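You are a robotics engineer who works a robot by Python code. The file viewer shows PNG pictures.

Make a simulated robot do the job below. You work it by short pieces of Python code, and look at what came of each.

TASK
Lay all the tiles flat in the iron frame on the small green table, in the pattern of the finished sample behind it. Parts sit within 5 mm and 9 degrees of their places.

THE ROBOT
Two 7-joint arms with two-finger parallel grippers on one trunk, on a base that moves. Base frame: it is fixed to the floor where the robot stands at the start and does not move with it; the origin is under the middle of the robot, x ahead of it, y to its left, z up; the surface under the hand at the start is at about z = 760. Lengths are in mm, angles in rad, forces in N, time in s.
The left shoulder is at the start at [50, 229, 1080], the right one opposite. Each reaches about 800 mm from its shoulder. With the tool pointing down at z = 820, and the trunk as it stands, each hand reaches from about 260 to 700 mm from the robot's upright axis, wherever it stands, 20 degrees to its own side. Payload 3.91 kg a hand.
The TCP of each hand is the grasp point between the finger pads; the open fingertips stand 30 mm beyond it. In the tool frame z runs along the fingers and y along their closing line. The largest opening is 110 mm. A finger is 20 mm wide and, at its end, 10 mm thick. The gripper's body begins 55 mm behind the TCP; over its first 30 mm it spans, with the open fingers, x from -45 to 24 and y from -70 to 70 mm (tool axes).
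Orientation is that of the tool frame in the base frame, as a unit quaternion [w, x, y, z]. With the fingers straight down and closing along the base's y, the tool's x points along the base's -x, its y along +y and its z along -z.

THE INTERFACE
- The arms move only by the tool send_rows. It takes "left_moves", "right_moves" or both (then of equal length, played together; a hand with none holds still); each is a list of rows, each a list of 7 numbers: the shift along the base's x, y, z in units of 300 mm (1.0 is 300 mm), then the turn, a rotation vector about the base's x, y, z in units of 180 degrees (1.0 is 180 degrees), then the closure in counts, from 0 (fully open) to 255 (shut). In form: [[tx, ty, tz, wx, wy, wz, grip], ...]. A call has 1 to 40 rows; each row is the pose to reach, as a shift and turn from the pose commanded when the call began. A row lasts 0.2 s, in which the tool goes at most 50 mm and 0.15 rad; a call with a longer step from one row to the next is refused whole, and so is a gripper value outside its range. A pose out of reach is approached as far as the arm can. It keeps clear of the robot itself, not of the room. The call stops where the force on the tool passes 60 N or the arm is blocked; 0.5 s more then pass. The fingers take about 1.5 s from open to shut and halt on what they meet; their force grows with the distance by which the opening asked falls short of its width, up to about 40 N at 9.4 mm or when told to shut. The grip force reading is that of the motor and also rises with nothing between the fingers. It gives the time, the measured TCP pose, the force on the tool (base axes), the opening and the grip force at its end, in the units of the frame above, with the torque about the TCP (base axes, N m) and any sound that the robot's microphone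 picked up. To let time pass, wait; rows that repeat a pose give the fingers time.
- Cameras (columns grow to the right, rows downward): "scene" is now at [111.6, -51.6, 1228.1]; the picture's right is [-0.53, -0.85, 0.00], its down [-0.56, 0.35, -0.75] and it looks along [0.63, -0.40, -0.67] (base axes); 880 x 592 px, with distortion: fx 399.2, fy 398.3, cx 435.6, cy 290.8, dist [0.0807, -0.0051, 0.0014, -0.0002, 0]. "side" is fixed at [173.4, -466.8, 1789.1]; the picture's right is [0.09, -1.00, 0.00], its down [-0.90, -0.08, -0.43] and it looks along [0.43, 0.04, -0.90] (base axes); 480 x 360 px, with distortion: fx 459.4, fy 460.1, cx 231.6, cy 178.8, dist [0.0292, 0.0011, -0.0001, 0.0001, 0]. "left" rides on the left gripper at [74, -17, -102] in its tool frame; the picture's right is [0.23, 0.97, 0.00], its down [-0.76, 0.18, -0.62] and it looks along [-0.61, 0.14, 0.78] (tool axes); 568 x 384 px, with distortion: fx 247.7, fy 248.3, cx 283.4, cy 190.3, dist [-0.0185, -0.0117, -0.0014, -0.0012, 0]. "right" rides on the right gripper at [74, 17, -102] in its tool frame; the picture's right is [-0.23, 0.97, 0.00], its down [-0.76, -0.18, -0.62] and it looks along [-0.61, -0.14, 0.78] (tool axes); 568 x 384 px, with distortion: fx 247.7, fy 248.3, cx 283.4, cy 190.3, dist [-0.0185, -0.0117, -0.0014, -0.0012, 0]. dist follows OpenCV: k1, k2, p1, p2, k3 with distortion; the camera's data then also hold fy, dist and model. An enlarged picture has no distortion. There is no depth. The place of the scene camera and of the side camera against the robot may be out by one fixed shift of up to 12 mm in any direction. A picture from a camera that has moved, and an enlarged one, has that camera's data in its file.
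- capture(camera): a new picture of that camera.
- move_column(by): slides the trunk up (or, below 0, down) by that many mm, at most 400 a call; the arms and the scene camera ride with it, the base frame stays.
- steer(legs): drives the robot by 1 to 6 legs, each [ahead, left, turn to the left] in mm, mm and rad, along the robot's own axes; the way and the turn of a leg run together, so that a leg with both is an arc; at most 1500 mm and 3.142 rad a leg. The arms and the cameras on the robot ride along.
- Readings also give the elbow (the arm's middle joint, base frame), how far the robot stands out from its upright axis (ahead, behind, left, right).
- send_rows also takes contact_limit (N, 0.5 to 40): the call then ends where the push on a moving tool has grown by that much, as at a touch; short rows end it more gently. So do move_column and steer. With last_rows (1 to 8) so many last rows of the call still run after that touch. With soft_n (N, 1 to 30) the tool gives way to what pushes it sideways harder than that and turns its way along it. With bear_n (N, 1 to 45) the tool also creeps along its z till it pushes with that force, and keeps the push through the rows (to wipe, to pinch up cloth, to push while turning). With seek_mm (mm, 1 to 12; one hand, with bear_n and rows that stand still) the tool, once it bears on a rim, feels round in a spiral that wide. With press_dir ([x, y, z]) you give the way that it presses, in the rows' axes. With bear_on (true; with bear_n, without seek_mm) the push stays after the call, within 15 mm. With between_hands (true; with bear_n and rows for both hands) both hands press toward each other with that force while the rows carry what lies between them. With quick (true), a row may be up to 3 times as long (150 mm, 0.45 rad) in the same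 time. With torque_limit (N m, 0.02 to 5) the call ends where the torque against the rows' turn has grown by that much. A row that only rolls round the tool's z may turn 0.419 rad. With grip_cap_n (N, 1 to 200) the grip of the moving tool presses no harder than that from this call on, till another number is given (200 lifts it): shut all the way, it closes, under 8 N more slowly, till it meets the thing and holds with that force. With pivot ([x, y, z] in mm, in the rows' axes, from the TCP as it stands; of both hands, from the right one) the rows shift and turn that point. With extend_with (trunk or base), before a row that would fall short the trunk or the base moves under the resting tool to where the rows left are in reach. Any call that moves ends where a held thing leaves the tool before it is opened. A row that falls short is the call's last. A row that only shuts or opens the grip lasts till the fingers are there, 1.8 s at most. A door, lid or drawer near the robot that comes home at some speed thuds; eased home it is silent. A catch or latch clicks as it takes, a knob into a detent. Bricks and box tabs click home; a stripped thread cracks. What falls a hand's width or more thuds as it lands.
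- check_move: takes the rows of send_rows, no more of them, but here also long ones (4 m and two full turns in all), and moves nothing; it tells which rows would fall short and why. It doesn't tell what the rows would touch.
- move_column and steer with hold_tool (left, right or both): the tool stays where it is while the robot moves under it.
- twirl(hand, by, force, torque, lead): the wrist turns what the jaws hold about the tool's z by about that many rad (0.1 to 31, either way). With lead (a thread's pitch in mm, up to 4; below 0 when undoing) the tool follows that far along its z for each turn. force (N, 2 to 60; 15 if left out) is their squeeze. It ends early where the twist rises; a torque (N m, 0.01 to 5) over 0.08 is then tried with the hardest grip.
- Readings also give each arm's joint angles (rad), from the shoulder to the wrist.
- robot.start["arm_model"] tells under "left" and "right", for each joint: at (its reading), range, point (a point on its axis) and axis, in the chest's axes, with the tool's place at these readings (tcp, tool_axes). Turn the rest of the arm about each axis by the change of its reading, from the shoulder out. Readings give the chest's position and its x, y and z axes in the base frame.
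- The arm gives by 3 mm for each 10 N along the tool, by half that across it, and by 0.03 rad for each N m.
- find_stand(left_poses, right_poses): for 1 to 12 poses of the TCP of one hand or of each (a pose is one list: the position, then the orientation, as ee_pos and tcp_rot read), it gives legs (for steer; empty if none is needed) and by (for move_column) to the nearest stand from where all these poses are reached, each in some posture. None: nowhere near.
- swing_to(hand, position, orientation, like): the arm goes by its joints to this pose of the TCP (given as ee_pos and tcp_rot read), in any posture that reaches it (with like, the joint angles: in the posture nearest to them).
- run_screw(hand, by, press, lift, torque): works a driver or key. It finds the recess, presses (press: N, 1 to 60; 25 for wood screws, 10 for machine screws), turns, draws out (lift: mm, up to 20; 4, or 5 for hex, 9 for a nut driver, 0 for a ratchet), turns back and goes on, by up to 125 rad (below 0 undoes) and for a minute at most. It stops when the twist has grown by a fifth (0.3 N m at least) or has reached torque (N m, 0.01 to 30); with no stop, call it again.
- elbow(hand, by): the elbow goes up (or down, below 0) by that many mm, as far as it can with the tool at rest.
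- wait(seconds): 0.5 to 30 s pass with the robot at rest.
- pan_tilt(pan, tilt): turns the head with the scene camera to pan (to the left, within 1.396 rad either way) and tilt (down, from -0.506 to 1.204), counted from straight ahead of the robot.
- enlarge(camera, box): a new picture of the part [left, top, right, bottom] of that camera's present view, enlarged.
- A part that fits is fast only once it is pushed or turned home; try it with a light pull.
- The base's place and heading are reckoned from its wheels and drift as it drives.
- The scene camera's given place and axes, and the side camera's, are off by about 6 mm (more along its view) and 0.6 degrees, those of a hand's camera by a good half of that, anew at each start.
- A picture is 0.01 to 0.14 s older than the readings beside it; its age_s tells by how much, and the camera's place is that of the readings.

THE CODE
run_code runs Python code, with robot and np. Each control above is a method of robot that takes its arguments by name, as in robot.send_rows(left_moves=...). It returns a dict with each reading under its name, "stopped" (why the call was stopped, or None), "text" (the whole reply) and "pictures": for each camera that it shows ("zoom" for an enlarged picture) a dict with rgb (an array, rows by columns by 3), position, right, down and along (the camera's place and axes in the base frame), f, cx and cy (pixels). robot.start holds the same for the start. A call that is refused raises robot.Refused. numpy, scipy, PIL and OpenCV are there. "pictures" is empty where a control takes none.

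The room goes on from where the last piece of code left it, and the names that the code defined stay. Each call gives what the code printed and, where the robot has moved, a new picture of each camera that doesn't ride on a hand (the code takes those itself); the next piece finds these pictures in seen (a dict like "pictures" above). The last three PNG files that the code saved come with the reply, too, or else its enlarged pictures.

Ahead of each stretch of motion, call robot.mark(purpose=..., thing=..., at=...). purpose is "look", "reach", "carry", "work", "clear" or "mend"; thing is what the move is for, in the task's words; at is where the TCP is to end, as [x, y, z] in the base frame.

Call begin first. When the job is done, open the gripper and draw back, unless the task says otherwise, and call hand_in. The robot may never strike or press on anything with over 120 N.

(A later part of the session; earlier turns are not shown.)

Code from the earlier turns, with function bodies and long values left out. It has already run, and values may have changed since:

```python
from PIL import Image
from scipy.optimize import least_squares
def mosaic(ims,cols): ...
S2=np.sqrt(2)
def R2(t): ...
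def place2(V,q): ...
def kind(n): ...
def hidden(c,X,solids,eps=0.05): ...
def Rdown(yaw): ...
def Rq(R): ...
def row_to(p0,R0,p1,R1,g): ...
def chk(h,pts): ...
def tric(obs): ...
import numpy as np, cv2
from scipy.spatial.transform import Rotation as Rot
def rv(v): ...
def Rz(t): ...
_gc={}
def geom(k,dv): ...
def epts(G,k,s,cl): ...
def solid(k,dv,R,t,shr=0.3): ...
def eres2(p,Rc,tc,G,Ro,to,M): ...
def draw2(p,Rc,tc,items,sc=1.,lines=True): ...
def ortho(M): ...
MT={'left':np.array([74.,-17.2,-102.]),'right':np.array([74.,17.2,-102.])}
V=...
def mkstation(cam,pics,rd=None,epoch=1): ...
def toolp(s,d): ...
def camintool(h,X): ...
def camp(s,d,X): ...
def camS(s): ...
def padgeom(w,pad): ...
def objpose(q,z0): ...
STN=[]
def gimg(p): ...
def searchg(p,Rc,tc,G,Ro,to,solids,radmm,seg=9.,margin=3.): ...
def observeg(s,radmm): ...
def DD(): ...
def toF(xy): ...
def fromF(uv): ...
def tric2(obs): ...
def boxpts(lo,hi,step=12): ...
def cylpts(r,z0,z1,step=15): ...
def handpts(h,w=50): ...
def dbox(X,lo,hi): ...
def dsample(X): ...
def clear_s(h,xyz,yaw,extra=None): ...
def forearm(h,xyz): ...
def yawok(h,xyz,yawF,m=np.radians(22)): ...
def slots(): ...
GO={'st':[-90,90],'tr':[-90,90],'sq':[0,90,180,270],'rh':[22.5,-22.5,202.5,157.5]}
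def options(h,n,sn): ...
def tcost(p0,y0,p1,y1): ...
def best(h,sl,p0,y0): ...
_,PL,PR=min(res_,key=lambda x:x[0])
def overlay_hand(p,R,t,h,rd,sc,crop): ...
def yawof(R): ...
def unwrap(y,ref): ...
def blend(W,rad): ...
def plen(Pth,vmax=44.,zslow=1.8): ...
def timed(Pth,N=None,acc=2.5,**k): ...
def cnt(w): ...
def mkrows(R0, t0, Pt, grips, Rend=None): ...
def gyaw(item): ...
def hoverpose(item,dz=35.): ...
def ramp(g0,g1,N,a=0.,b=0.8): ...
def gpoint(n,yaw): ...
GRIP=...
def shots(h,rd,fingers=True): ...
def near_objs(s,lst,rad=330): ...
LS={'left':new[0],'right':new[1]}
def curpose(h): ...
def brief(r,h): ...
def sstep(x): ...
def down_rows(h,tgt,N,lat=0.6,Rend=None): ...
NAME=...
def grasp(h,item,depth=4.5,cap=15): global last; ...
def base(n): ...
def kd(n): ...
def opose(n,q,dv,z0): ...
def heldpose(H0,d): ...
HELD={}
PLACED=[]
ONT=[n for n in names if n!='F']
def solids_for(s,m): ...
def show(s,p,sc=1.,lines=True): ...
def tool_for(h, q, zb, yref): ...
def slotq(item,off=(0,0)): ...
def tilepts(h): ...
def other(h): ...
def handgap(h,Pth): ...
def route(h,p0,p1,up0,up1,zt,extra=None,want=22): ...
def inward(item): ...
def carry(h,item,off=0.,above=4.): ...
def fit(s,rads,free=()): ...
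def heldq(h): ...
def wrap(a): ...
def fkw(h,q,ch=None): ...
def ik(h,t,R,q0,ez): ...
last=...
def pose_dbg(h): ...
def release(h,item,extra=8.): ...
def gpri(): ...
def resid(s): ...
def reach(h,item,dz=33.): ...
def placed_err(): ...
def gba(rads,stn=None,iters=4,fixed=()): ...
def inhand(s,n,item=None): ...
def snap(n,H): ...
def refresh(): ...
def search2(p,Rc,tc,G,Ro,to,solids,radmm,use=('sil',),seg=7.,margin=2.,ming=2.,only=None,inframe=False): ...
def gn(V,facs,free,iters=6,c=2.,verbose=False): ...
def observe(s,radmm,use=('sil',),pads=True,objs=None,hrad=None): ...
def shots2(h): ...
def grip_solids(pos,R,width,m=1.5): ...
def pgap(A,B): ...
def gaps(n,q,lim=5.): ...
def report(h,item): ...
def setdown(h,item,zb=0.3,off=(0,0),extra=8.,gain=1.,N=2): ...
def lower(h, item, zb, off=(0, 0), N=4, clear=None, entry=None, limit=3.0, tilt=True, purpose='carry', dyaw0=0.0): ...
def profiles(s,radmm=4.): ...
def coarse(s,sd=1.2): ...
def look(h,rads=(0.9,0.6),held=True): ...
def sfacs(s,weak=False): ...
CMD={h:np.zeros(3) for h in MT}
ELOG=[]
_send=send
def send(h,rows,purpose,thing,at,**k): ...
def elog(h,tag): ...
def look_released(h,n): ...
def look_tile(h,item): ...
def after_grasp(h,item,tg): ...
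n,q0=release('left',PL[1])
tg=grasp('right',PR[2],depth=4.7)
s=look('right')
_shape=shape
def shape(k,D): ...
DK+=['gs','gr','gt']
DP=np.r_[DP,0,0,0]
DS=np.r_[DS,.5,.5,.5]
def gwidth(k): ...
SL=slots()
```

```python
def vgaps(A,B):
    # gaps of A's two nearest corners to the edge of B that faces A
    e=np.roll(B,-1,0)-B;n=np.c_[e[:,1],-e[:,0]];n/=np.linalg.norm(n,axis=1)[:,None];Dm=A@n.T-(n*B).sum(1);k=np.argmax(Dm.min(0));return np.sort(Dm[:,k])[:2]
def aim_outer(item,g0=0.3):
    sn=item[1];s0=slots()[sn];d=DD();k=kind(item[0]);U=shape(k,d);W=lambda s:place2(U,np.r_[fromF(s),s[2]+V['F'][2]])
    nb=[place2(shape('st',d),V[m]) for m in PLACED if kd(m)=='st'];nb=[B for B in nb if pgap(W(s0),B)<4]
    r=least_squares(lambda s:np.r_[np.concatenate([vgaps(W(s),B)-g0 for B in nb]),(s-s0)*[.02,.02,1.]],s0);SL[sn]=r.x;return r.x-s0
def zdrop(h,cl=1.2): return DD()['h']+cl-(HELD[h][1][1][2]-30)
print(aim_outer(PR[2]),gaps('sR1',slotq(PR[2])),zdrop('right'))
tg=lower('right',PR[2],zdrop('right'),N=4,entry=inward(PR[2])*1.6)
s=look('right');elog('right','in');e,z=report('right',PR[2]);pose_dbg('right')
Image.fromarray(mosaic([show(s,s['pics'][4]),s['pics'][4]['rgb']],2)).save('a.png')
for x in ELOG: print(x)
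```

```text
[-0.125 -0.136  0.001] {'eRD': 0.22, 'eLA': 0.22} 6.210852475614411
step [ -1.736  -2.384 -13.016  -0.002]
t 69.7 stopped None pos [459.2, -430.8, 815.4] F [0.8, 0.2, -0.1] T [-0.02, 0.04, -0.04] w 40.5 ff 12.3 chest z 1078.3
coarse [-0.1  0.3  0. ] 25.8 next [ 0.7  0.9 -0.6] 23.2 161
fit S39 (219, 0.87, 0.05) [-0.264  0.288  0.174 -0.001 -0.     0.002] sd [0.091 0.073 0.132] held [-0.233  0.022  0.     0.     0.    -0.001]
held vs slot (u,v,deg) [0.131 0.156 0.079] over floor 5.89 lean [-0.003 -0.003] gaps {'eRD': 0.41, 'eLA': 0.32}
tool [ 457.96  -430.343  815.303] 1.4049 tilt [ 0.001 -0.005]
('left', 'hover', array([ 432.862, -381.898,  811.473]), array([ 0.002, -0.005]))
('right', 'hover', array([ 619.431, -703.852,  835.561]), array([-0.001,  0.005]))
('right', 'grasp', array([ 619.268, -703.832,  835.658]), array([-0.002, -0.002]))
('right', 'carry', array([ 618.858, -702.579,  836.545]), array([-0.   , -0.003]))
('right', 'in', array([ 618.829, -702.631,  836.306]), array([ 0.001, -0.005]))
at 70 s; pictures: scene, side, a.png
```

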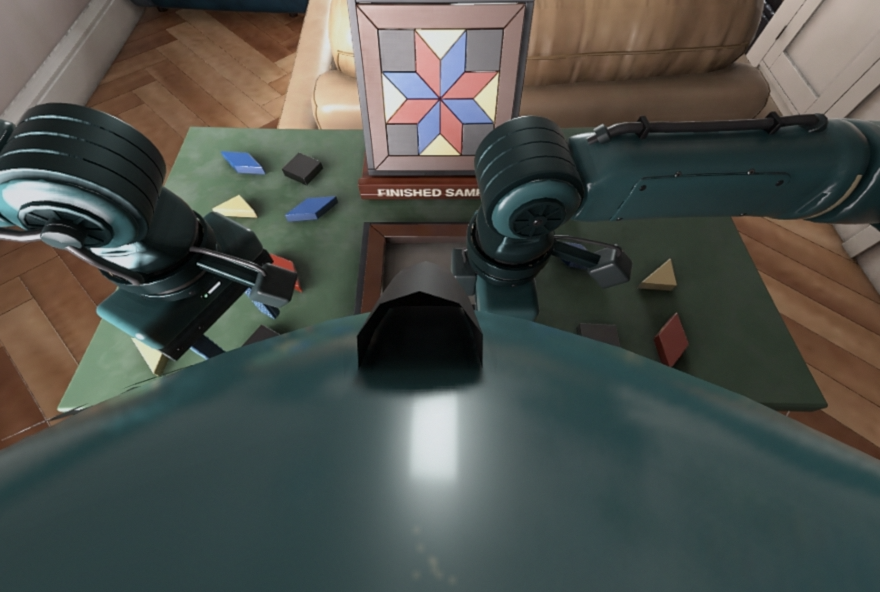

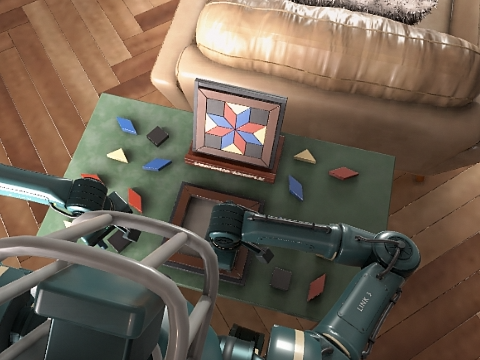

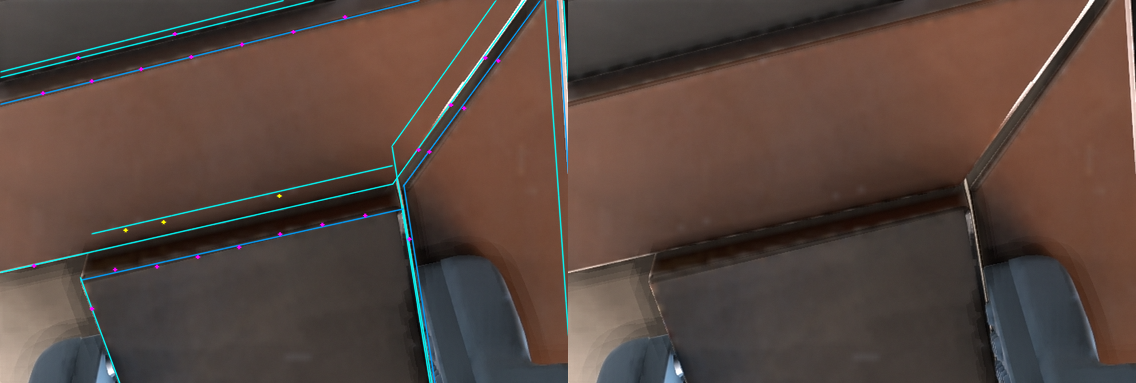

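```python
_obs=observe
def observe(s,radmm,use=('sil',),pads=True,objs=None,hrad=None):
    _obs(s,radmm,use,pads,objs,hrad)
    if s.get('held'):
        n,H0=s['held'];R,t=toolp(s,V[s['id']]);Rh,th_=heldpose(H0,V[s['id']+'h']);dv=V['dims'];G=geom(kd(n),dv);tc=camS(s)[1]
        sol=[x for k in s['objs'] if k[0]=='P' for x in solid(kd(k),dv,*opose(k,V[k],dv,V['z0']))];out=[]
        for p,M in s['hobs']:
            X=epts(G,M[:,0].astype(int),M[:,1],(R@Rh).T@(tc-t-R@th_))[0]@(R@Rh).T+t+R@th_;M=M[~hidden(tc,X,sol,eps=-0.3)] if sol else M
            if len(M): out.append((p,M))
        s['hobs']=out
fit(s,(0.6,));report('right',PR[2])
n,q0=release('right',PR[2]);s=look_released('right',n);resid(s);placed_err()
Image.fromarray(mosaic([show(s,s['pics'][4]),s['pics'][4]['rgb'],show(s,s['pics'][7]),s['pics'][7]['rgb']],2)).save('a.png')
```

```text
fit S39 (216, 0.79, 0.03) [-0.264  0.288  0.174 -0.001 -0.     0.002] sd [0.091 0.073 0.132] held [-0.058  0.021 -0.003  0.     0.    -0.   ]
held vs slot (u,v,deg) [ 0.132 -0.018  0.047] over floor 5.89 lean [-0.003 -0.003] gaps {'eRD': 0.22, 'eLA': 0.34}
t 70.2 stopped None pos [459.2, -430.8, 815.4] F [-0.1, -0.1, 0.6] T [-0.01, 0.0, -0.02] w 49.5 ff 0.0 chest z 1078.3
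released PsR1 (224, 0.87, 0.05) pts 22 shift [ 0.139 -0.029] -0.1 gaps {'eRD': 0.16, 'eLA': 0.51} hand moved [-0.063 -0.046 -0.077]
S40 right [-0.331  0.282  0.14  -0.001 -0.001  0.002]
    bR2 {3: (-0.09, 1), 4: (-0.52, 3)}
    F {0: (-0.1, 13), 2: (-0.01, 4), 11: (0.01, 14)}
    PeRD {0: (0.14, 27), 1: (-0.17, 3), 2: (0.27, 34), 3: (0.16, 4), 6: (0.37, 16)}
    PeRC {0: (0.14, 22), 1: (-0.46, 3), 2: (-0.02, 25), 4: (-0.02, 25)}
    PeLA {2: (0.08, 5), 3: (0.23, 3)}
    PsR1 {0: (-0.06, 6), 1: (0.0, 5), 2: (-0.43, 6), 3: (0.07, 5)}
PeLB e_left [ 0.49 -0.17 -0.1 ] | PeLA e_near [ 0.19 -1.05 -0.14] | PeRD e_right [-0.13  0.32  0.29] | PeRC e_far [-0.45 -1.47 -0.05] | PsR1 s_NR [ 0.27 -0.05 -0.05] |
at 70 s; pictures: scene, side, a.png
```

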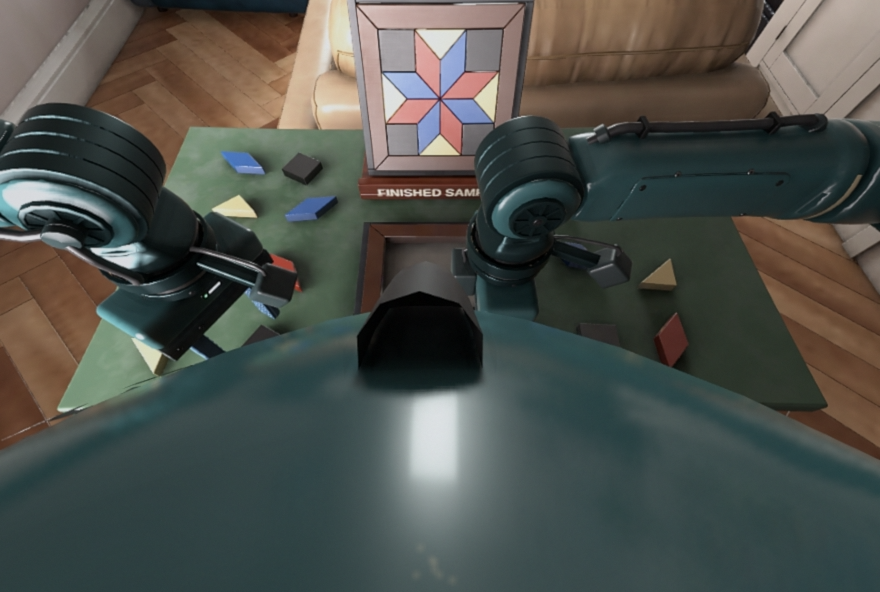

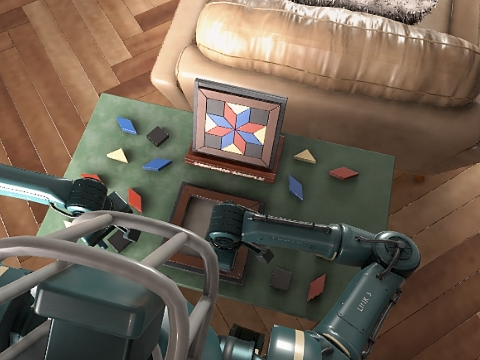

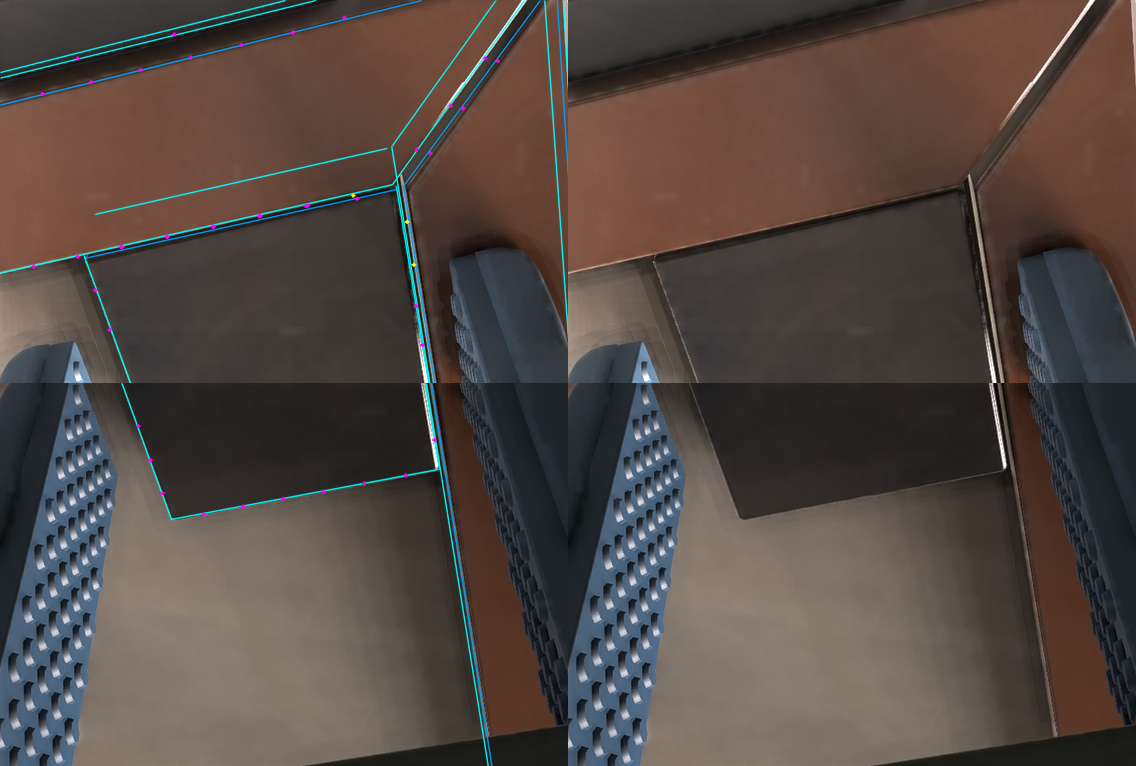

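```python
import io,contextlib
def quiet(f,*a,**k):
    with contextlib.redirect_stdout(io.StringIO()): return f(*a,**k)
def central(s,name='a.png'):
    Image.fromarray(mosaic([s['pics'][i]['rgb'] for i in range(9)],3)).resize((1278,862),Image.LANCZOS).save(name)
def fetch(h,item,off=2.5,above=4.5,depth=4.7):
    quiet(look_tile,h,item);tg=grasp(h,item,depth=depth);CMD[h]=CMD[h]+tg[:3]-curpose(h)[1];after_grasp(h,item,tg)
    carry(h,item,off=off,above=above)
    if abs(last[h+'_gripper_width']-gwidth(kind(item[0])))>1.5 or last['stopped']: raise RuntimeError('carry')
    s=look(h);quiet(gba,(0.6,));elog(h,'carry');print('held',V[s['id']+'h']);report(h,item);return s
def put_outer(h,item,tol=0.8):
    print('aim',aim_outer(item));lower(h,item,zdrop(h),N=4,entry=inward(item)*1.6);stp=last['stopped']
    s=look(h);elog(h,'in');e,z=report(h,item)
    if stp or np.abs(e[:2]).max()>tol or abs(e[2])>0.8: Image.fromarray(mosaic([show(s,p) for p in s['pics'][:9]],3)).save('a.png');return False
    n,q0=release(h,item);s=look_released(h,n);central(s);return True
reach('right',PR[3]);look_tile('right',PR[3])
s=fetch('left',PL[2]);print(put_outer('left',PL[2]))
```

```text
route None sample gap 161 hand gap 91
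t 71.9 stopped None pos [420.3, -553.9, 835.0] F [-0.2, -0.1, -0.7] T [-0.01, 0.03, 0.01] w 52.6 ff 0.0 chest z 1078.3
coarse [ 0.1 -0.3 -0.3] 30.0 next [-0.7 -0.9  0.6] 22.2 102
fit S41 (91, 0.88, 0.02) [ 0.065 -0.464 -0.247  0.001  0.    -0.   ] sd [0.077 0.091 0.107] held None
tile sR2 (92, 0.84, 0.02) pts 23 shift [-0.132 -0.122 -0.001]
target [ 478.955 -175.639  798.382    0.873]
t 74.7 stopped None pos [479.8, -175.9, 798.4] F [0.6, -0.1, -0.3] T [-0.02, 0.02, -0.03] w 40.7 ff 11.8 chest z 1078.3
fit S43 (4, 0.07, 0.0) [-0.187  0.121 -0.069  0.     0.    -0.   ] sd [0.525 0.697 0.558] held None
in hand (23, 0.44, 0.0) t [ 0.081 -0.505 39.522] depth 4.33 moved [ 0.311 -0.266 -0.001] tilt [-0.005  0.001]
grasp error [ 0.164  0.03   0.374 -0.   ]
route None sample gap 166 hand gap 72
t 77.3 stopped None pos [479.0, -331.2, 828.1] F [0.0, 0.4, -0.3] T [0.0, 0.0, 0.01] w 40.7 ff 11.8 chest z 1080.8
coarse [-1.1  0.7  0.3] 21.3 next [-0.5  1.5 -0.3] 20.6 147
fit S44 (180, 0.58, 0.01) [-0.692  0.854  0.244  0.001  0.001 -0.001] sd [0.096 0.138 0.107] held [ 0.075  0.025 -0.004  0.    -0.    -0.001]
held [ 0.081  0.024 -0.004  0.    -0.    -0.001]
held vs slot (u,v,deg) [ 3.015 -2.571  0.305] over floor 18.16 lean [-0.002 -0.003] gaps {'eLB': 2.89, 'eLA': 3.13}
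aim [ 0.109  0.095 -0.002]
step [ -2.392   3.274 -12.581  -0.007]
t 78.6 stopped None pos [475.9, -326.9, 815.1] F [0.4, 0.8, -0.7] T [-0.01, 0.02, 0.03] w 40.7 ff 12.3 chest z 1080.8
coarse [-0.7 -0.3 -0.3] 22.1 next [-0.1  0.7 -0.9] 19.8 139
fit S45 (178, 0.47, 0.02) [-0.691 -0.452 -0.211  0.001  0.     0.001] sd [0.088 0.137 0.109] held [ 0.08   0.008 -0.005 -0.    -0.    -0.001]
held vs slot (u,v,deg) [-0.429  0.105 -0.134] over floor 5.25 lean [-0.002 -0.002] gaps {'eLB': 0.15, 'eLA': -0.17}
t 79.1 stopped None pos [476.0, -326.7, 815.0] F [0.2, 0.0, 0.8] T [0.0, -0.01, 0.02] w 49.7 ff 0.0 chest z 1080.8
released PsL2 (198, 0.67, 0.02) pts 29 shift [ 0.249 -0.045] -0.11 gaps {'eLB': 0.15, 'eLA': 0.04} hand moved [ 0.223  0.305 -0.444]
True
at 79 s; pictures: scene, side, a.png
```

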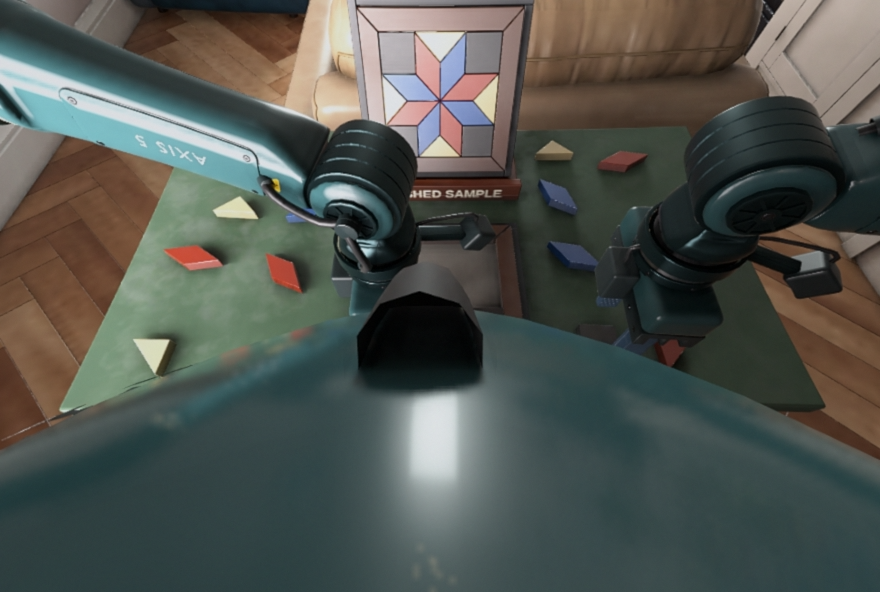

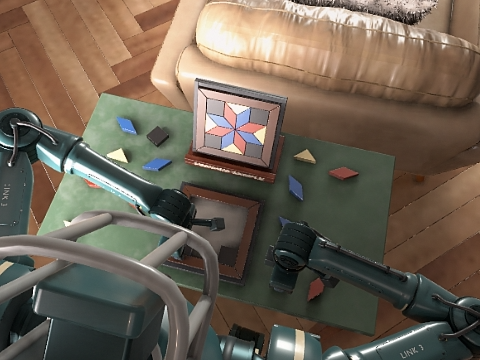

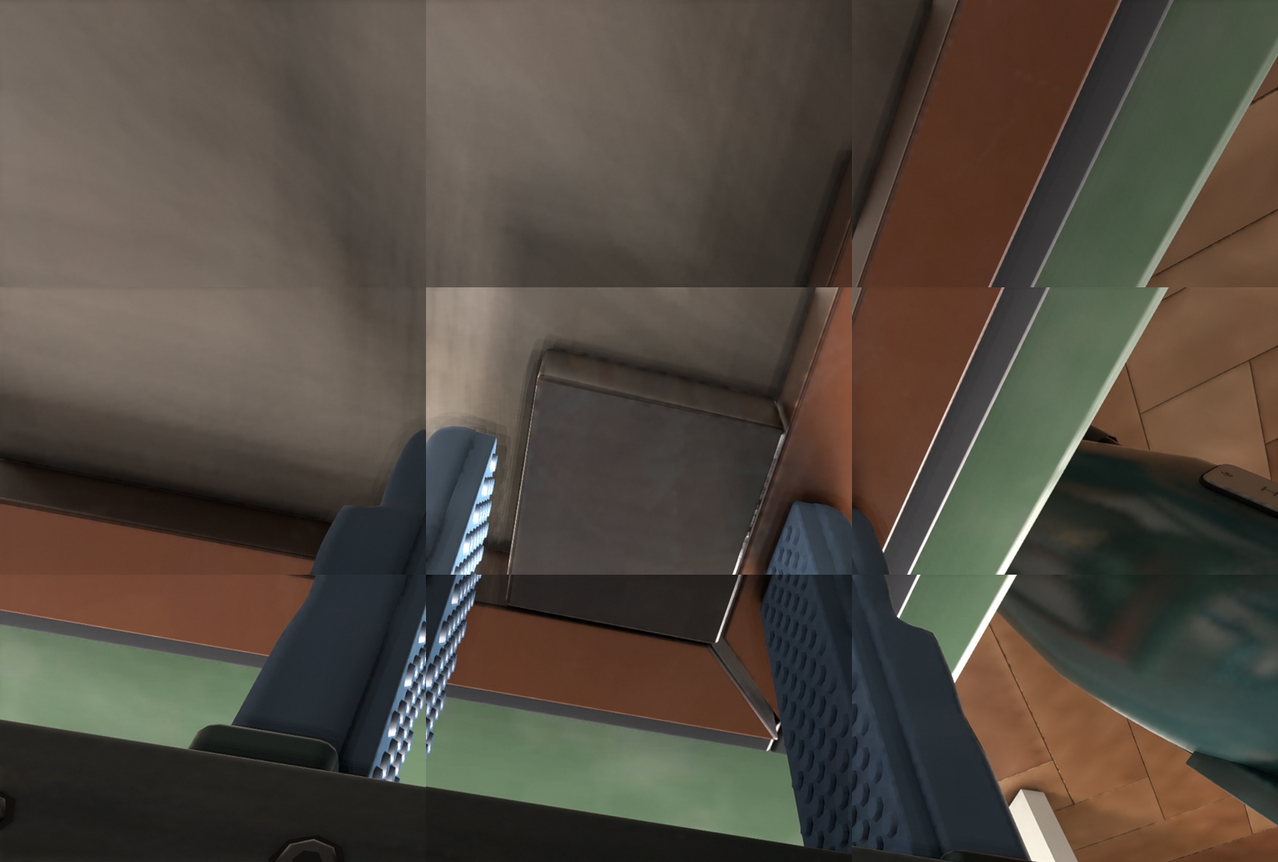

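```python
reach('left',PL[3]);look_tile('left',PL[3])
s=fetch('right',PR[3]);print(put_outer('right',PR[3]))
```

```text
route (40, 1.0, 0.5) sample gap 26 hand gap 77
t 82.1 stopped None pos [764.8, -221.2, 836.5] F [-0.5, -0.3, -0.5] T [0.01, 0.0, -0.03] w 52.8 ff 0.0 chest z 1083.9
coarse [-0.1  0.5  0. ] 15.5 next [-0.9  1.1 -0.6] 12.8 64
fit S47 (52, 0.96, 0.0) [-0.173  0.479  0.385  0.001 -0.001  0.   ] sd [0.104 0.108 0.173] held None
tile sL1 (53, 0.6, 0.0) pts 22 shift [ 0.283  0.043 -0.001]
target [ 420.063 -554.117  798.388    1.339]
t 85.2 stopped None pos [421.9, -553.2, 799.2] F [0.5, -0.1, 0.4] T [0.03, -0.03, -0.02] w 41.1 ff 12.4 chest z 1083.6
fit S49 (39, 0.29, 0.0) [-0.889 -0.757 -0.781  0.     0.     0.001] sd [0.101 0.081 0.202] held None
in hand (61, 0.39, 0.0) t [ 0.085 -0.023 39.227] depth 4.67 moved [ 0.481 -0.116  0.001] tilt [0.003 0.002]
grasp error [0.397 0.089 0.031 0.001]
route None sample gap 67 hand gap 158
t 87.5 stopped None pos [559.8, -444.8, 828.0] F [-0.3, -0.1, -1.1] T [0.01, 0.0, -0.01] w 41.1 ff 12.6 chest z 1079.1
coarse [ 0.3 -0.1  0. ] 32.5 next [ 0.5  0.9 -0.6] 28.3 226
fit S50 (307, 0.67, 0.08) [ 0.222 -0.033  0.158 -0.001 -0.001 -0.   ] sd [0.098 0.061 0.064] held [-0.092 -0.025 -0.003 -0.     0.    -0.001]
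held [-0.093 -0.026 -0.003 -0.     0.    -0.001]
held vs slot (u,v,deg) [-1.364  2.635  0.163] over floor 18.26 lean [-0.006 -0.002] gaps {'eRD': 2.65, 'eRC': 1.29}
aim [-0.35   0.315  0.002]
step [  0.9    -2.488 -12.352  -0.001]
t 88.8 stopped None pos [559.1, -448.4, 814.9] F [0.4, -0.1, -1.7] T [-0.02, 0.03, -0.01] w 41.1 ff 12.2 chest z 1079.1
coarse [0.5 0.7 0. ] 27.4 next [ 0.1  1.7 -0.6] 22.9 185
fit S51 (255, 0.53, 0.07) [ 0.472  0.599  0.343 -0.001 -0.002 -0.   ] sd [0.095 0.061 0.086] held [-0.048 -0.079 -0.004 -0.     0.    -0.001]
held vs slot (u,v,deg) [-1.076 -0.554  0.041] over floor 5.65 lean [ 0.002 -0.001] gaps {'eRD': -0.29, 'eRC': 1.31}
False
at 89 s; pictures: scene, side, a.png
```

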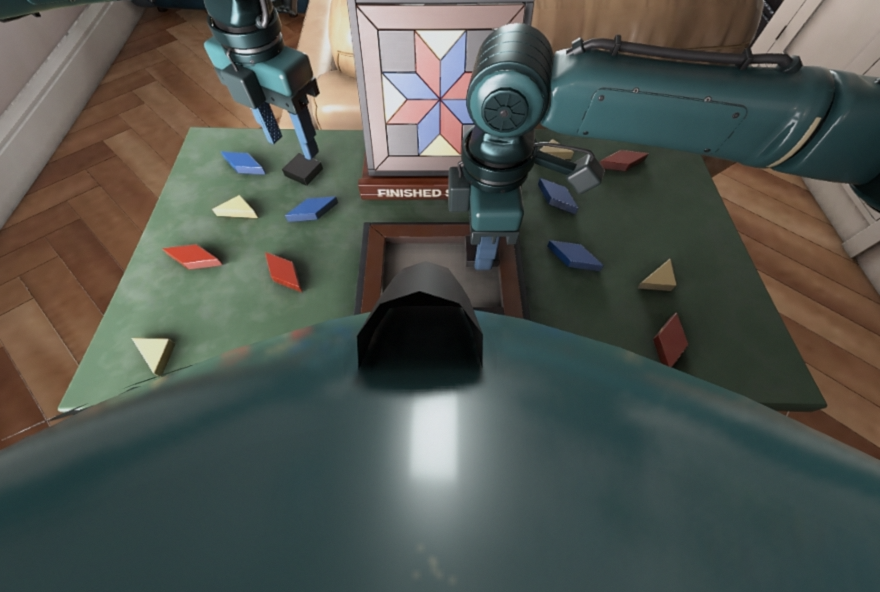

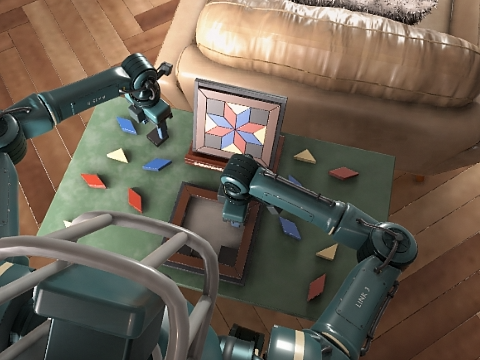

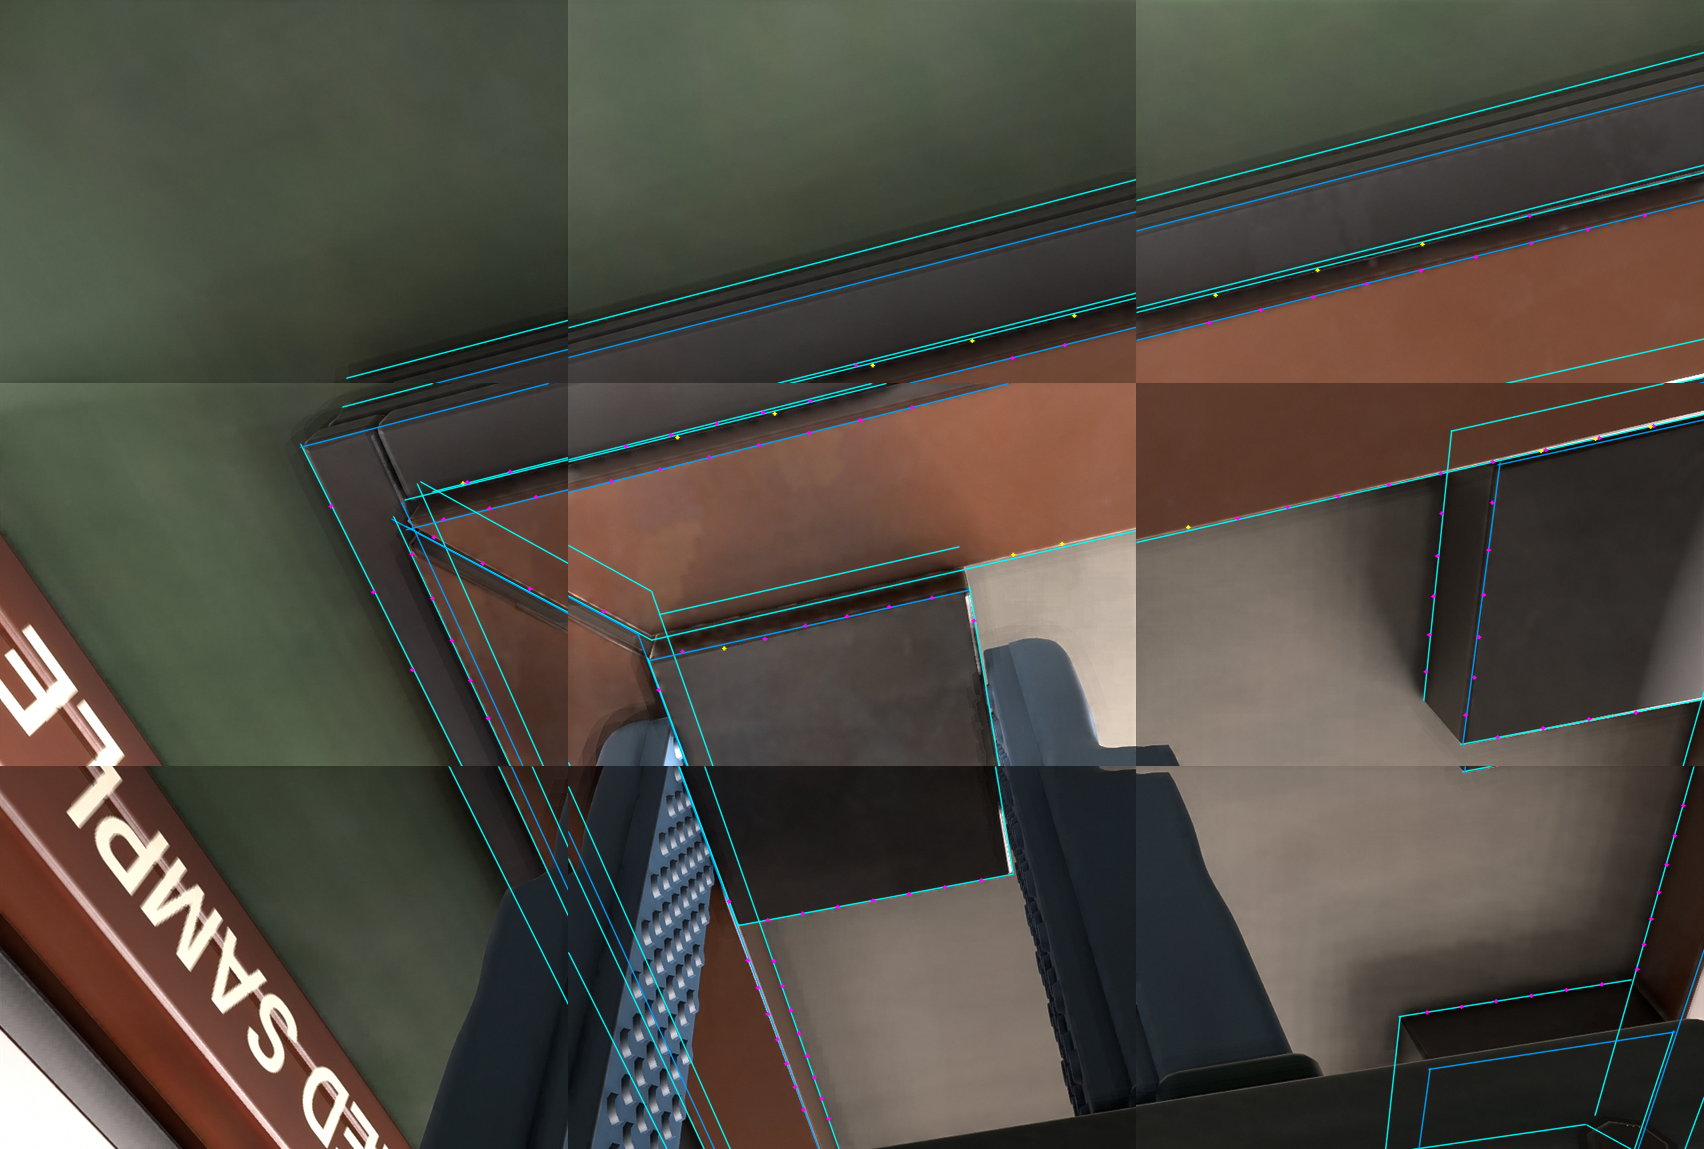

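```python
def nudge_release(h,item,dq,extra=8.):
    d=DD();R,t,y=curpose(h);q,z,tl=heldq(h);dq=np.array(dq,float);dq[:2]=R2(V['F'][2])@dq[:2];g=cnt(gwidth(kind(item[0]))+extra)
    row=[float(x) for x in np.r_[dq[:3]/300,0,0,dq[3]/np.pi,255]];rows=[row,row,row[:6]+[g]]
    send(h,rows,'carry',NAME[item[0][0]],t+dq[:3],contact_limit=4.,last_rows=1)
    GRIP[h]=g;HELD.pop(h);n='P'+item[0];V[n]=q+np.r_[dq[:2]*0.8,dq[3]*0.5];PLACED.append(n);return n
def look_released(h,n):
    s=mkstation(h,shots2(h),last);s['objs']=near_objs(s,ONT+['F'],260)+[m for m in PLACED if m!=n];s['nopad']=True;LS[h]=s;q0=V[n].copy()
    quiet(coarse,s);s['objs']=s['objs']+[n]
    for rad in (1.1,0.8,0.6):
        observe(s,rad,pads=False);cv_,q=gn(V,sfacs(s)+[(lambda x:(x-q0)/np.r_[.5,.5,.02],[n],False)],[s['id'],n],iters=4)
    print('released',n,q,'pts',sum(len(M) for p,nn,M in s['obs'] if nn==n),'shift',(V[n][:2]-q0[:2])@R2(V['F'][2]),round(np.degrees(V[n][2]-q0[2]),2),'gaps',gaps(n,V[n]));return s
def moved(s,thr=0.35,apply=True):
    keep={k:V[k].copy() for k in PLACED+[s['id']]};cand=[n for n in PLACED if sum(len(M) for p,nn,M in s['obs'] if nn==n)>=8]
    pri=[(lambda x,x0=keep[n],sg=np.r_[.4,.4,.004 if kd(n)=='st' else .015]:(x-x0)/sg,[n],False) for n in cand]
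    for rad in (0.8,0.6):
        observe(s,rad,pads=False);gn(V,sfacs(s)+pri,[s['id']]+cand,iters=4)
    out={}
    for n in cand:
        U=shape(kd(n),DD());out[n]=(np.linalg.norm(place2(U,V[n])-place2(U,keep[n]),axis=1).max(),V[n].copy())
    for k in keep: V[k]=keep[k]
    print('apparent moves',{n[1:]:round(float(v[0]),2) for n,v in out.items()});return out
def renew(n,q,s):
    k=n+'_%d'%len(STN);V[k]=V[n].copy();V[n]=q.copy()
    for s_ in STN:
        if s_ is not s and n in s_['objs'] and int(s_['id'][1:])<int(s['id'][1:]):
            s_['objs']=[k if o==n else o for o in s_['objs']];s_['obs']=[(p,k if o==n else o,M) for p,o,M in s_['obs']]
n=nudge_release('right',PR[3],[1.0,0.1,0,0]);s=look_released('right',n);mv=moved(s);central(s)
for n_ in mv: print(n_,(mv[n_][1][:2]-V[n_][:2])@R2(V['F'][2]),np.degrees(mv[n_][1][2]-V[n_][2]))
```

```text
t 89.7 stopped None pos [561.0, -446.9, 816.6] F [0.2, 0.6, 0.9] T [0.01, -0.02, -0.01] w 49.6 ff 0.0 chest z 1079.1
released PsR2 (267, 0.86, 0.03) pts 17 shift [ 0.9   -0.165] -0.04 gaps {'eRD': -0.39, 'eRC': -0.38}
apparent moves {'eRD': 0.53, 'eRC': 0.58, 'eLA': 0.49, 'sR1': 0.41, 'sL2': 0.04, 'sR2': 0.29}
PeRD [0.364 0.136] -0.17220569310286907
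PeRC [ 0.267 -0.426] -0.06884553934524054
PeLA [0.24  0.174] -0.12812632649238795
PsR1 [ 0.368 -0.083] 0.079967194844232
PsL2 [0.    0.018] 0.04585804131392244
PsR2 [ 0.253 -0.062] -0.07692055812120836
at 90 s; pictures: scene, side, a.png
```

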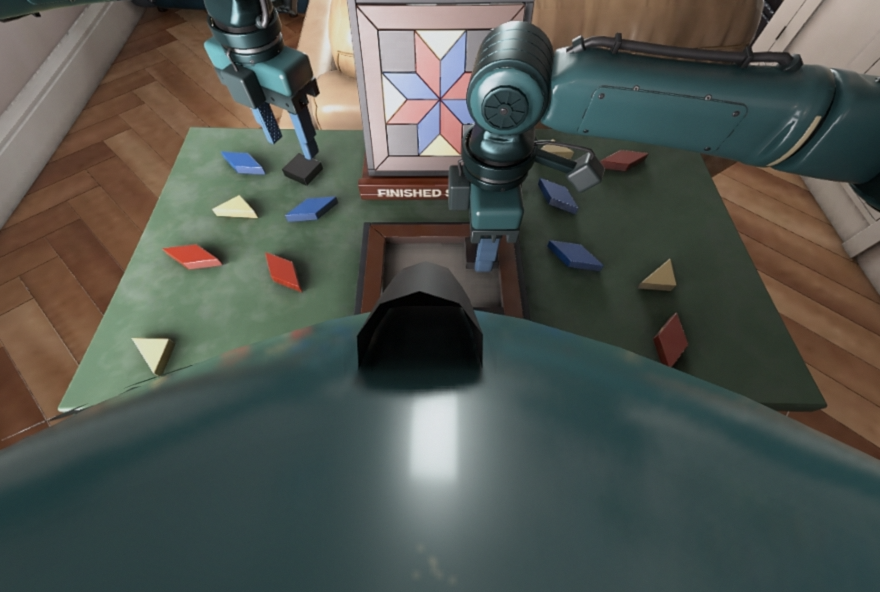

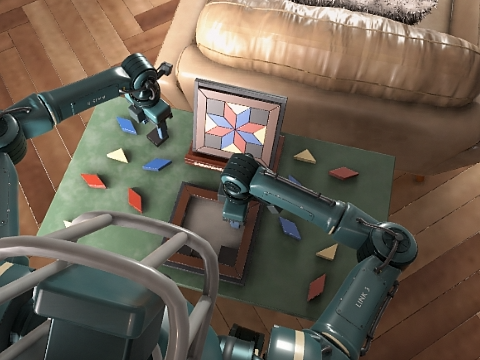

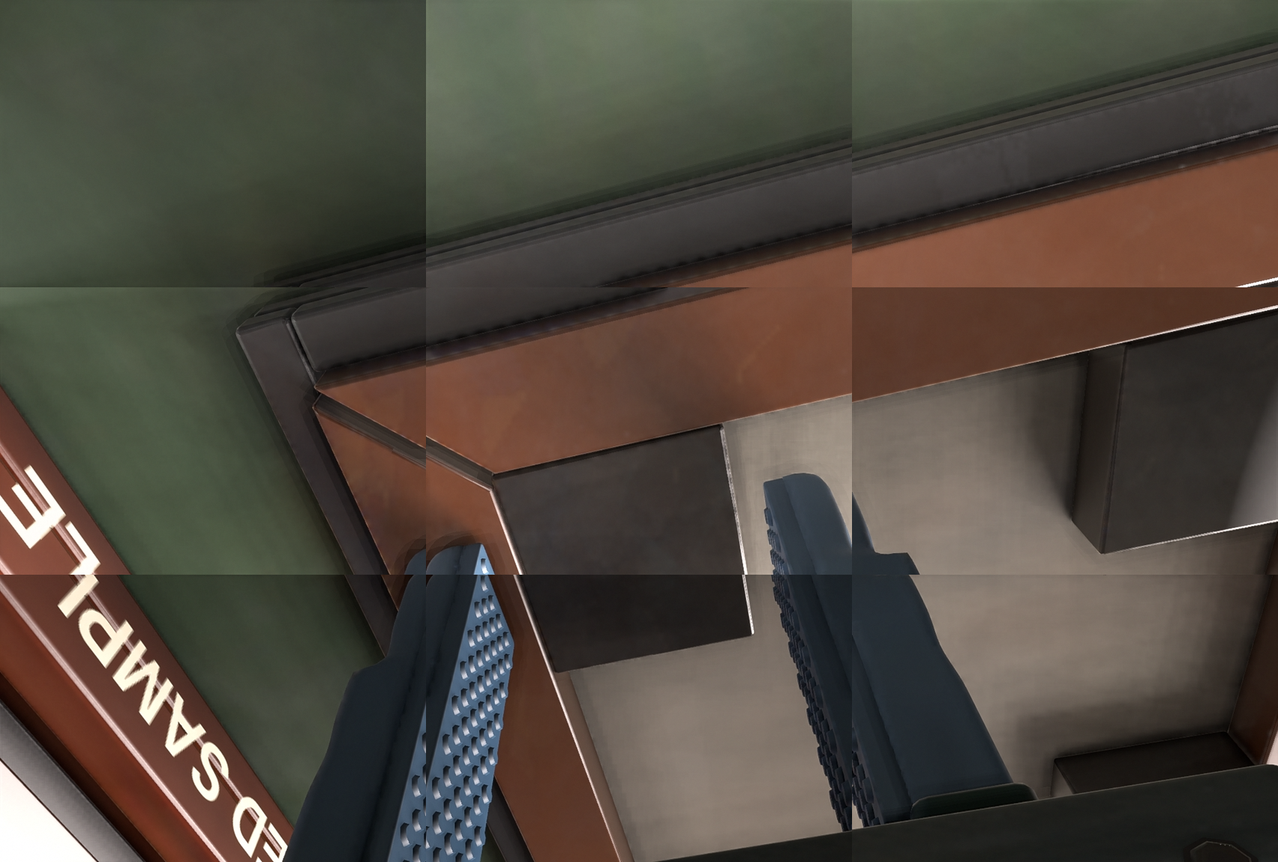

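```python
for n_ in ('PeRD','PeRC'): renew(n_,mv[n_][1]-np.r_[R2(V['F'][2])@[0.2,0],0],s)
reach('right',PR[4]);look_tile('right',PR[4])
s=fetch('left',PL[3]);print(put_outer('left',PL[3]))
```

```text
route (120, 1.0, 0.5) sample gap 18 hand gap 158
t 92.1 stopped None pos [742.3, -603.6, 836.2] F [0.5, 0.2, 1.0] T [0.0, -0.04, 0.02] w 40.8 ff 0.0 chest z 1079.4
coarse [ 0.7  0.1 -0.6] 15.7 next [ 0.7 -0.9  0.6] 13.5 62
fit S53 (57, 0.23, 0.0) [ 0.696  0.163 -0.536 -0.001 -0.    -0.001] sd [0.099 0.16  0.214] held None
tile tR1 (58, 0.17, 0.0) pts 22 shift [-0.047 -0.096 -0.   ]
target [ 764.981 -221.025  798.503    2.474]
t 94.9 stopped None pos [764.4, -220.9, 799.2] F [-0.1, -0.2, 0.1] T [0.01, 0.0, 0.01] w 40.6 ff 11.6 chest z 1079.4
fit S55 (20, 0.57, 0.0) [ 0.623  0.433 -0.647  0.001 -0.001  0.001] sd [0.216 0.366 0.283] held None
in hand (40, 0.67, 0.05) t [-0.182 -0.074 39.223] depth 4.73 moved [ 0.296  0.353 -0.013] tilt [ 0.001 -0.002]
grasp error [ 0.436  0.092 -0.029 -0.004]
route (80, 1.0, 0.5) sample gap 24 hand gap 116
t 98.3 stopped None pos [575.9, -347.0, 827.6] F [-1.1, 0.6, -0.4] T [0.02, 0.01, -0.01] w 40.6 ff 11.9 chest z 1082.9
coarse [-0.3  0.5 -0.6] 30.8 next [ 0.3 -0.3  0.3] 28.0 177
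fit S56 (237, 0.68, 0.06) [-0.33   0.396 -0.249 -0.    -0.001 -0.   ] sd [0.082 0.129 0.106] held [-0.195 -0.032 -0.001 -0.    -0.    -0.   ]
held [-0.162 -0.03  -0.001 -0.    -0.    -0.   ]
held vs slot (u,v,deg) [-2.274 -1.596  0.349] over floor 17.61 lean [ 0.003 -0.003] gaps {'eLB': 1.89, 'eRC': 2.42}
aim [-0.13   0.029 -0.   ]
step [  2.419   1.437 -11.666  -0.007]
t 99.4 stopped None pos [578.1, -345.9, 815.5] F [0.4, 0.2, -0.7] T [0.01, 0.01, 0.0] w 40.6 ff 12.3 chest z 1082.9
coarse [-0.3  0.5  0.3] 27.7 next [ 0.5 -0.1  0.9] 23.1 161
fit S57 (227, 0.74, 0.02) [-0.41   0.586  0.351  0.    -0.001  0.001] sd [0.074 0.123 0.106] held [-0.162 -0.024 -0.001 -0.    -0.    -0.   ]
held vs slot (u,v,deg) [-0.178  0.15  -0.138] over floor 5.98 lean [ 0.003 -0.002] gaps {'eLB': 0.11, 'eRC': 0.43}
t 100.0 stopped None pos [578.2, -345.9, 815.5] F [-0.5, 0.1, 0.3] T [0.02, 0.03, -0.03] w 49.5 ff 0.0 chest z 1082.9
released PsL1 (236, 0.77, 0.02) pts 28 shift [ 0.498 -0.103] 0.44 gaps {'eLB': 0.14, 'eRC': -0.12}
True
at 100 s; pictures: scene, side, a.png
```

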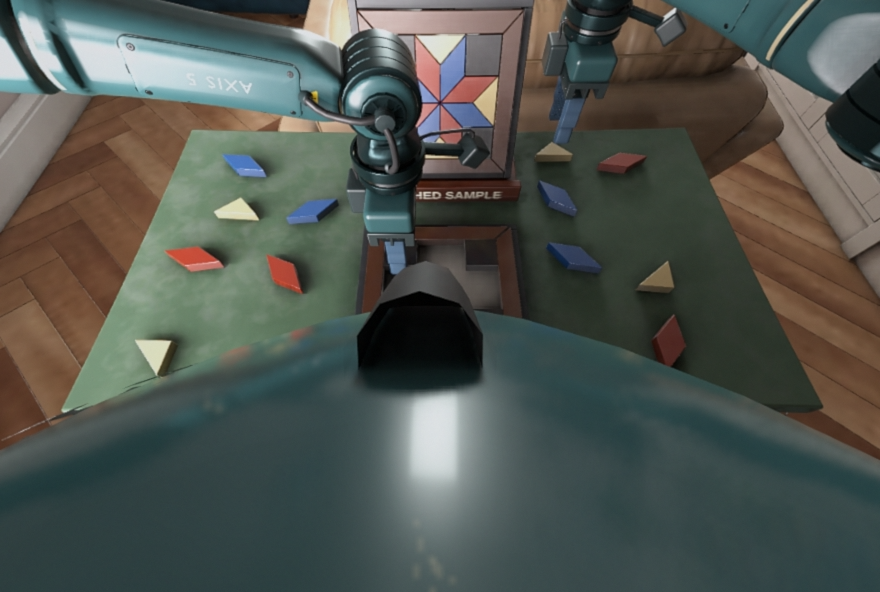

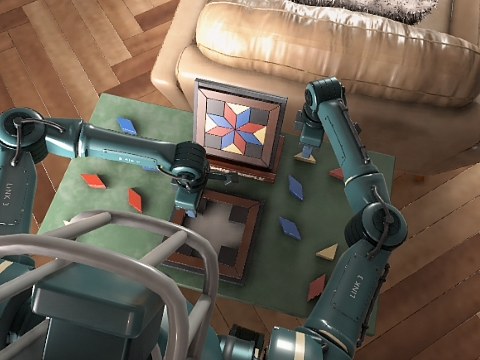

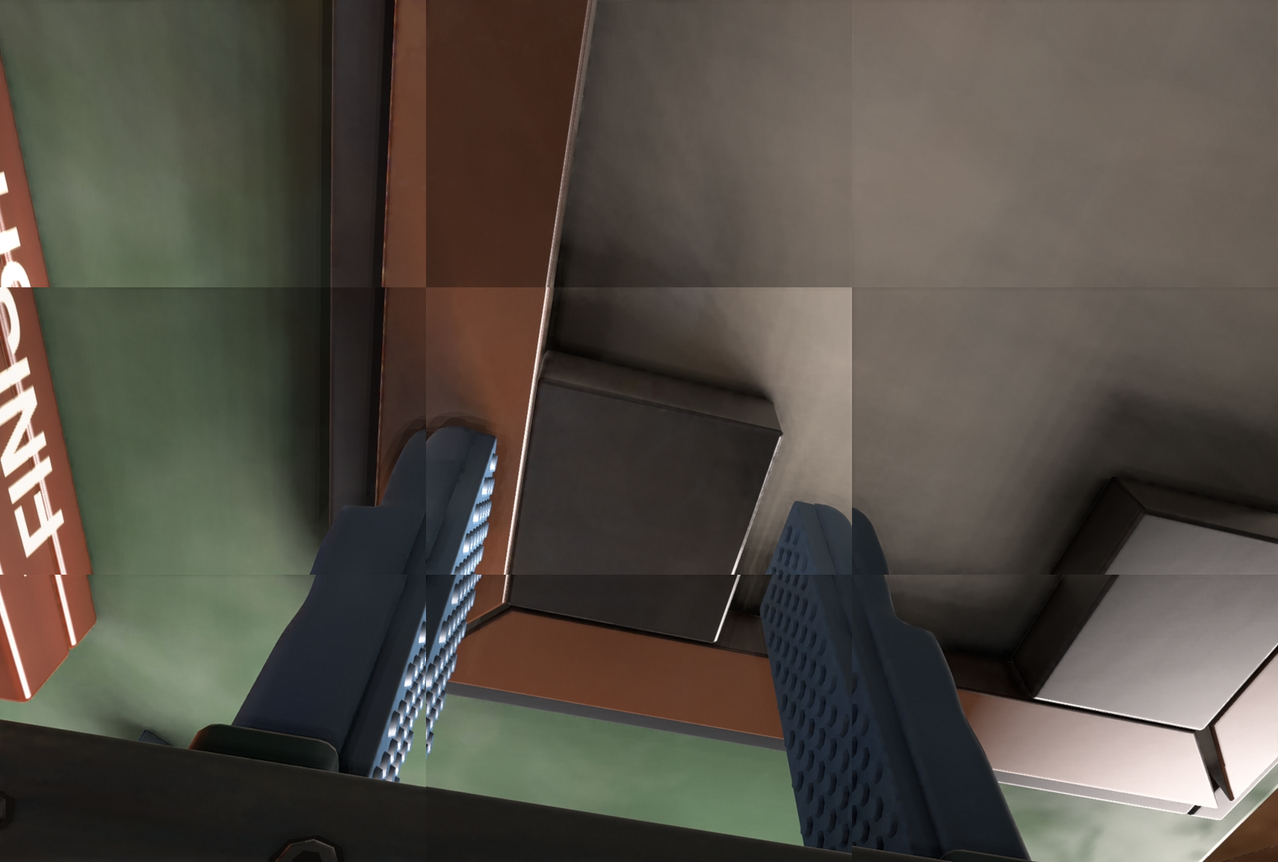

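```python
reach('left',PL[4]);look_tile('left',PL[4])
s=fetch('right',PR[4],off=2.0);print(last['right_joint angles']);resid(s)
Image.fromarray(mosaic([show(s,p) for p in s['pics'][:9]],3)).save('a.png')
```

```text
route None sample gap 38 hand gap 116
t 102.3 stopped None pos [703.7, -132.6, 837.6] F [-0.2, -0.1, 0.3] T [0.01, 0.0, -0.03] w 40.9 ff 0.1 chest z 1079.7
coarse [ 0.9 -0.1  0. ] 25.7 next [ 1.1  0.9 -0.3] 19.7 83
fit S59 (83, 0.29, 0.01) [ 0.903 -0.039  0.076  0.    -0.     0.   ] sd [0.079 0.089 0.099] held None
tile tL1 (84, 0.27, 0.0) pts 24 shift [-0.021 -0.087  0.001]
target [ 741.263 -604.8    798.526    1.389]
t 105.3 stopped None pos [743.1, -604.6, 797.7] F [0.6, -0.7, -0.5] T [0.0, 0.01, -0.04] w 27.9 ff 11.7 chest z 1079.7
fit S61 (18, 0.47, 0.0) [-0.283 -0.692 -0.233 -0.     0.    -0.   ] sd [0.262 0.274 0.341] held None
in hand (41, 0.23, 0.0) t [-0.998 -0.243 38.281] depth 5.65 moved [ 0.699 -0.054  0.003] tilt [-0.004  0.006]
grasp error [ 0.558 -0.796 -0.945 -0.002]
route (120, 1.15, 0.5) sample gap 13 hand gap 192
t 109.0 stopped None pos [510.8, -443.4, 828.1] F [0.4, 0.3, 0.7] T [0.0, 0.01, -0.03] w 27.9 ff 12.1 chest z 1079.9
coarse [-0.9  0.5 -0.3] 53.9 next [ 0.1  0.3 -0.3] 40.5 244
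fit S62 (319, 0.77, 0.07) [-0.723  0.744 -0.333 -0.001  0.     0.   ] sd [0.05  0.053 0.038] held [ 0.025 -0.035 -0.002 -0.    -0.    -0.   ]
held [ 0.036 -0.036 -0.002 -0.    -0.    -0.   ]
held vs slot (u,v,deg) [-0.329  2.419 -0.126] over floor 19.75 lean [ 0.003 -0.001] gaps {'eRD': 2.55, 'sR1': 1.75, 'sR2': 3.61}
[1.321, 0.517, -1.518, 2.047, 1.342, -1.607, -1.614]
S62 right [-0.617  0.717 -0.265 -0.001 -0.     0.   ]
    bR2 {1: (0.03, 4), 2: (0.16, 3), 4: (-0.15, 5)}
    tR2 {4: (-0.05, 1)}
    rR2 {0: (0.04, 6), 6: (0.13, 3), 7: (0.14, 6)}
    F {0: (-0.0, 5), 1: (0.04, 17), 3: (-0.09, 11)}
    PeRD {2: (-0.16, 13)}
    PeLB {0: (0.21, 34), 1: (0.02, 3), 2: (-0.0, 37), 4: (-0.04, 19)}
    PeRC {0: (-0.08, 14), 2: (-0.11, 18)}
    PeLA {0: (-0.03, 7)}
    PsR1 {0: (0.12, 3), 1: (0.07, 5), 3: (0.18, 2)}
    PsL2 {0: (0.05, 6), 1: (0.04, 3), 2: (0.39, 6), 3: (0.41, 6), 6: (-0.01, 6), 7: (-0.07, 6)}
    PsR2 {0: (0.2, 4), 2: (-0.04, 4), 3: (-0.03, 6)}
    PsL1 {1: (0.01, 5), 2: (0.15, 10), 3: (0.22, 11), 7: (0.02, 11)}
at 109 s; pictures: scene, side, a.png
```

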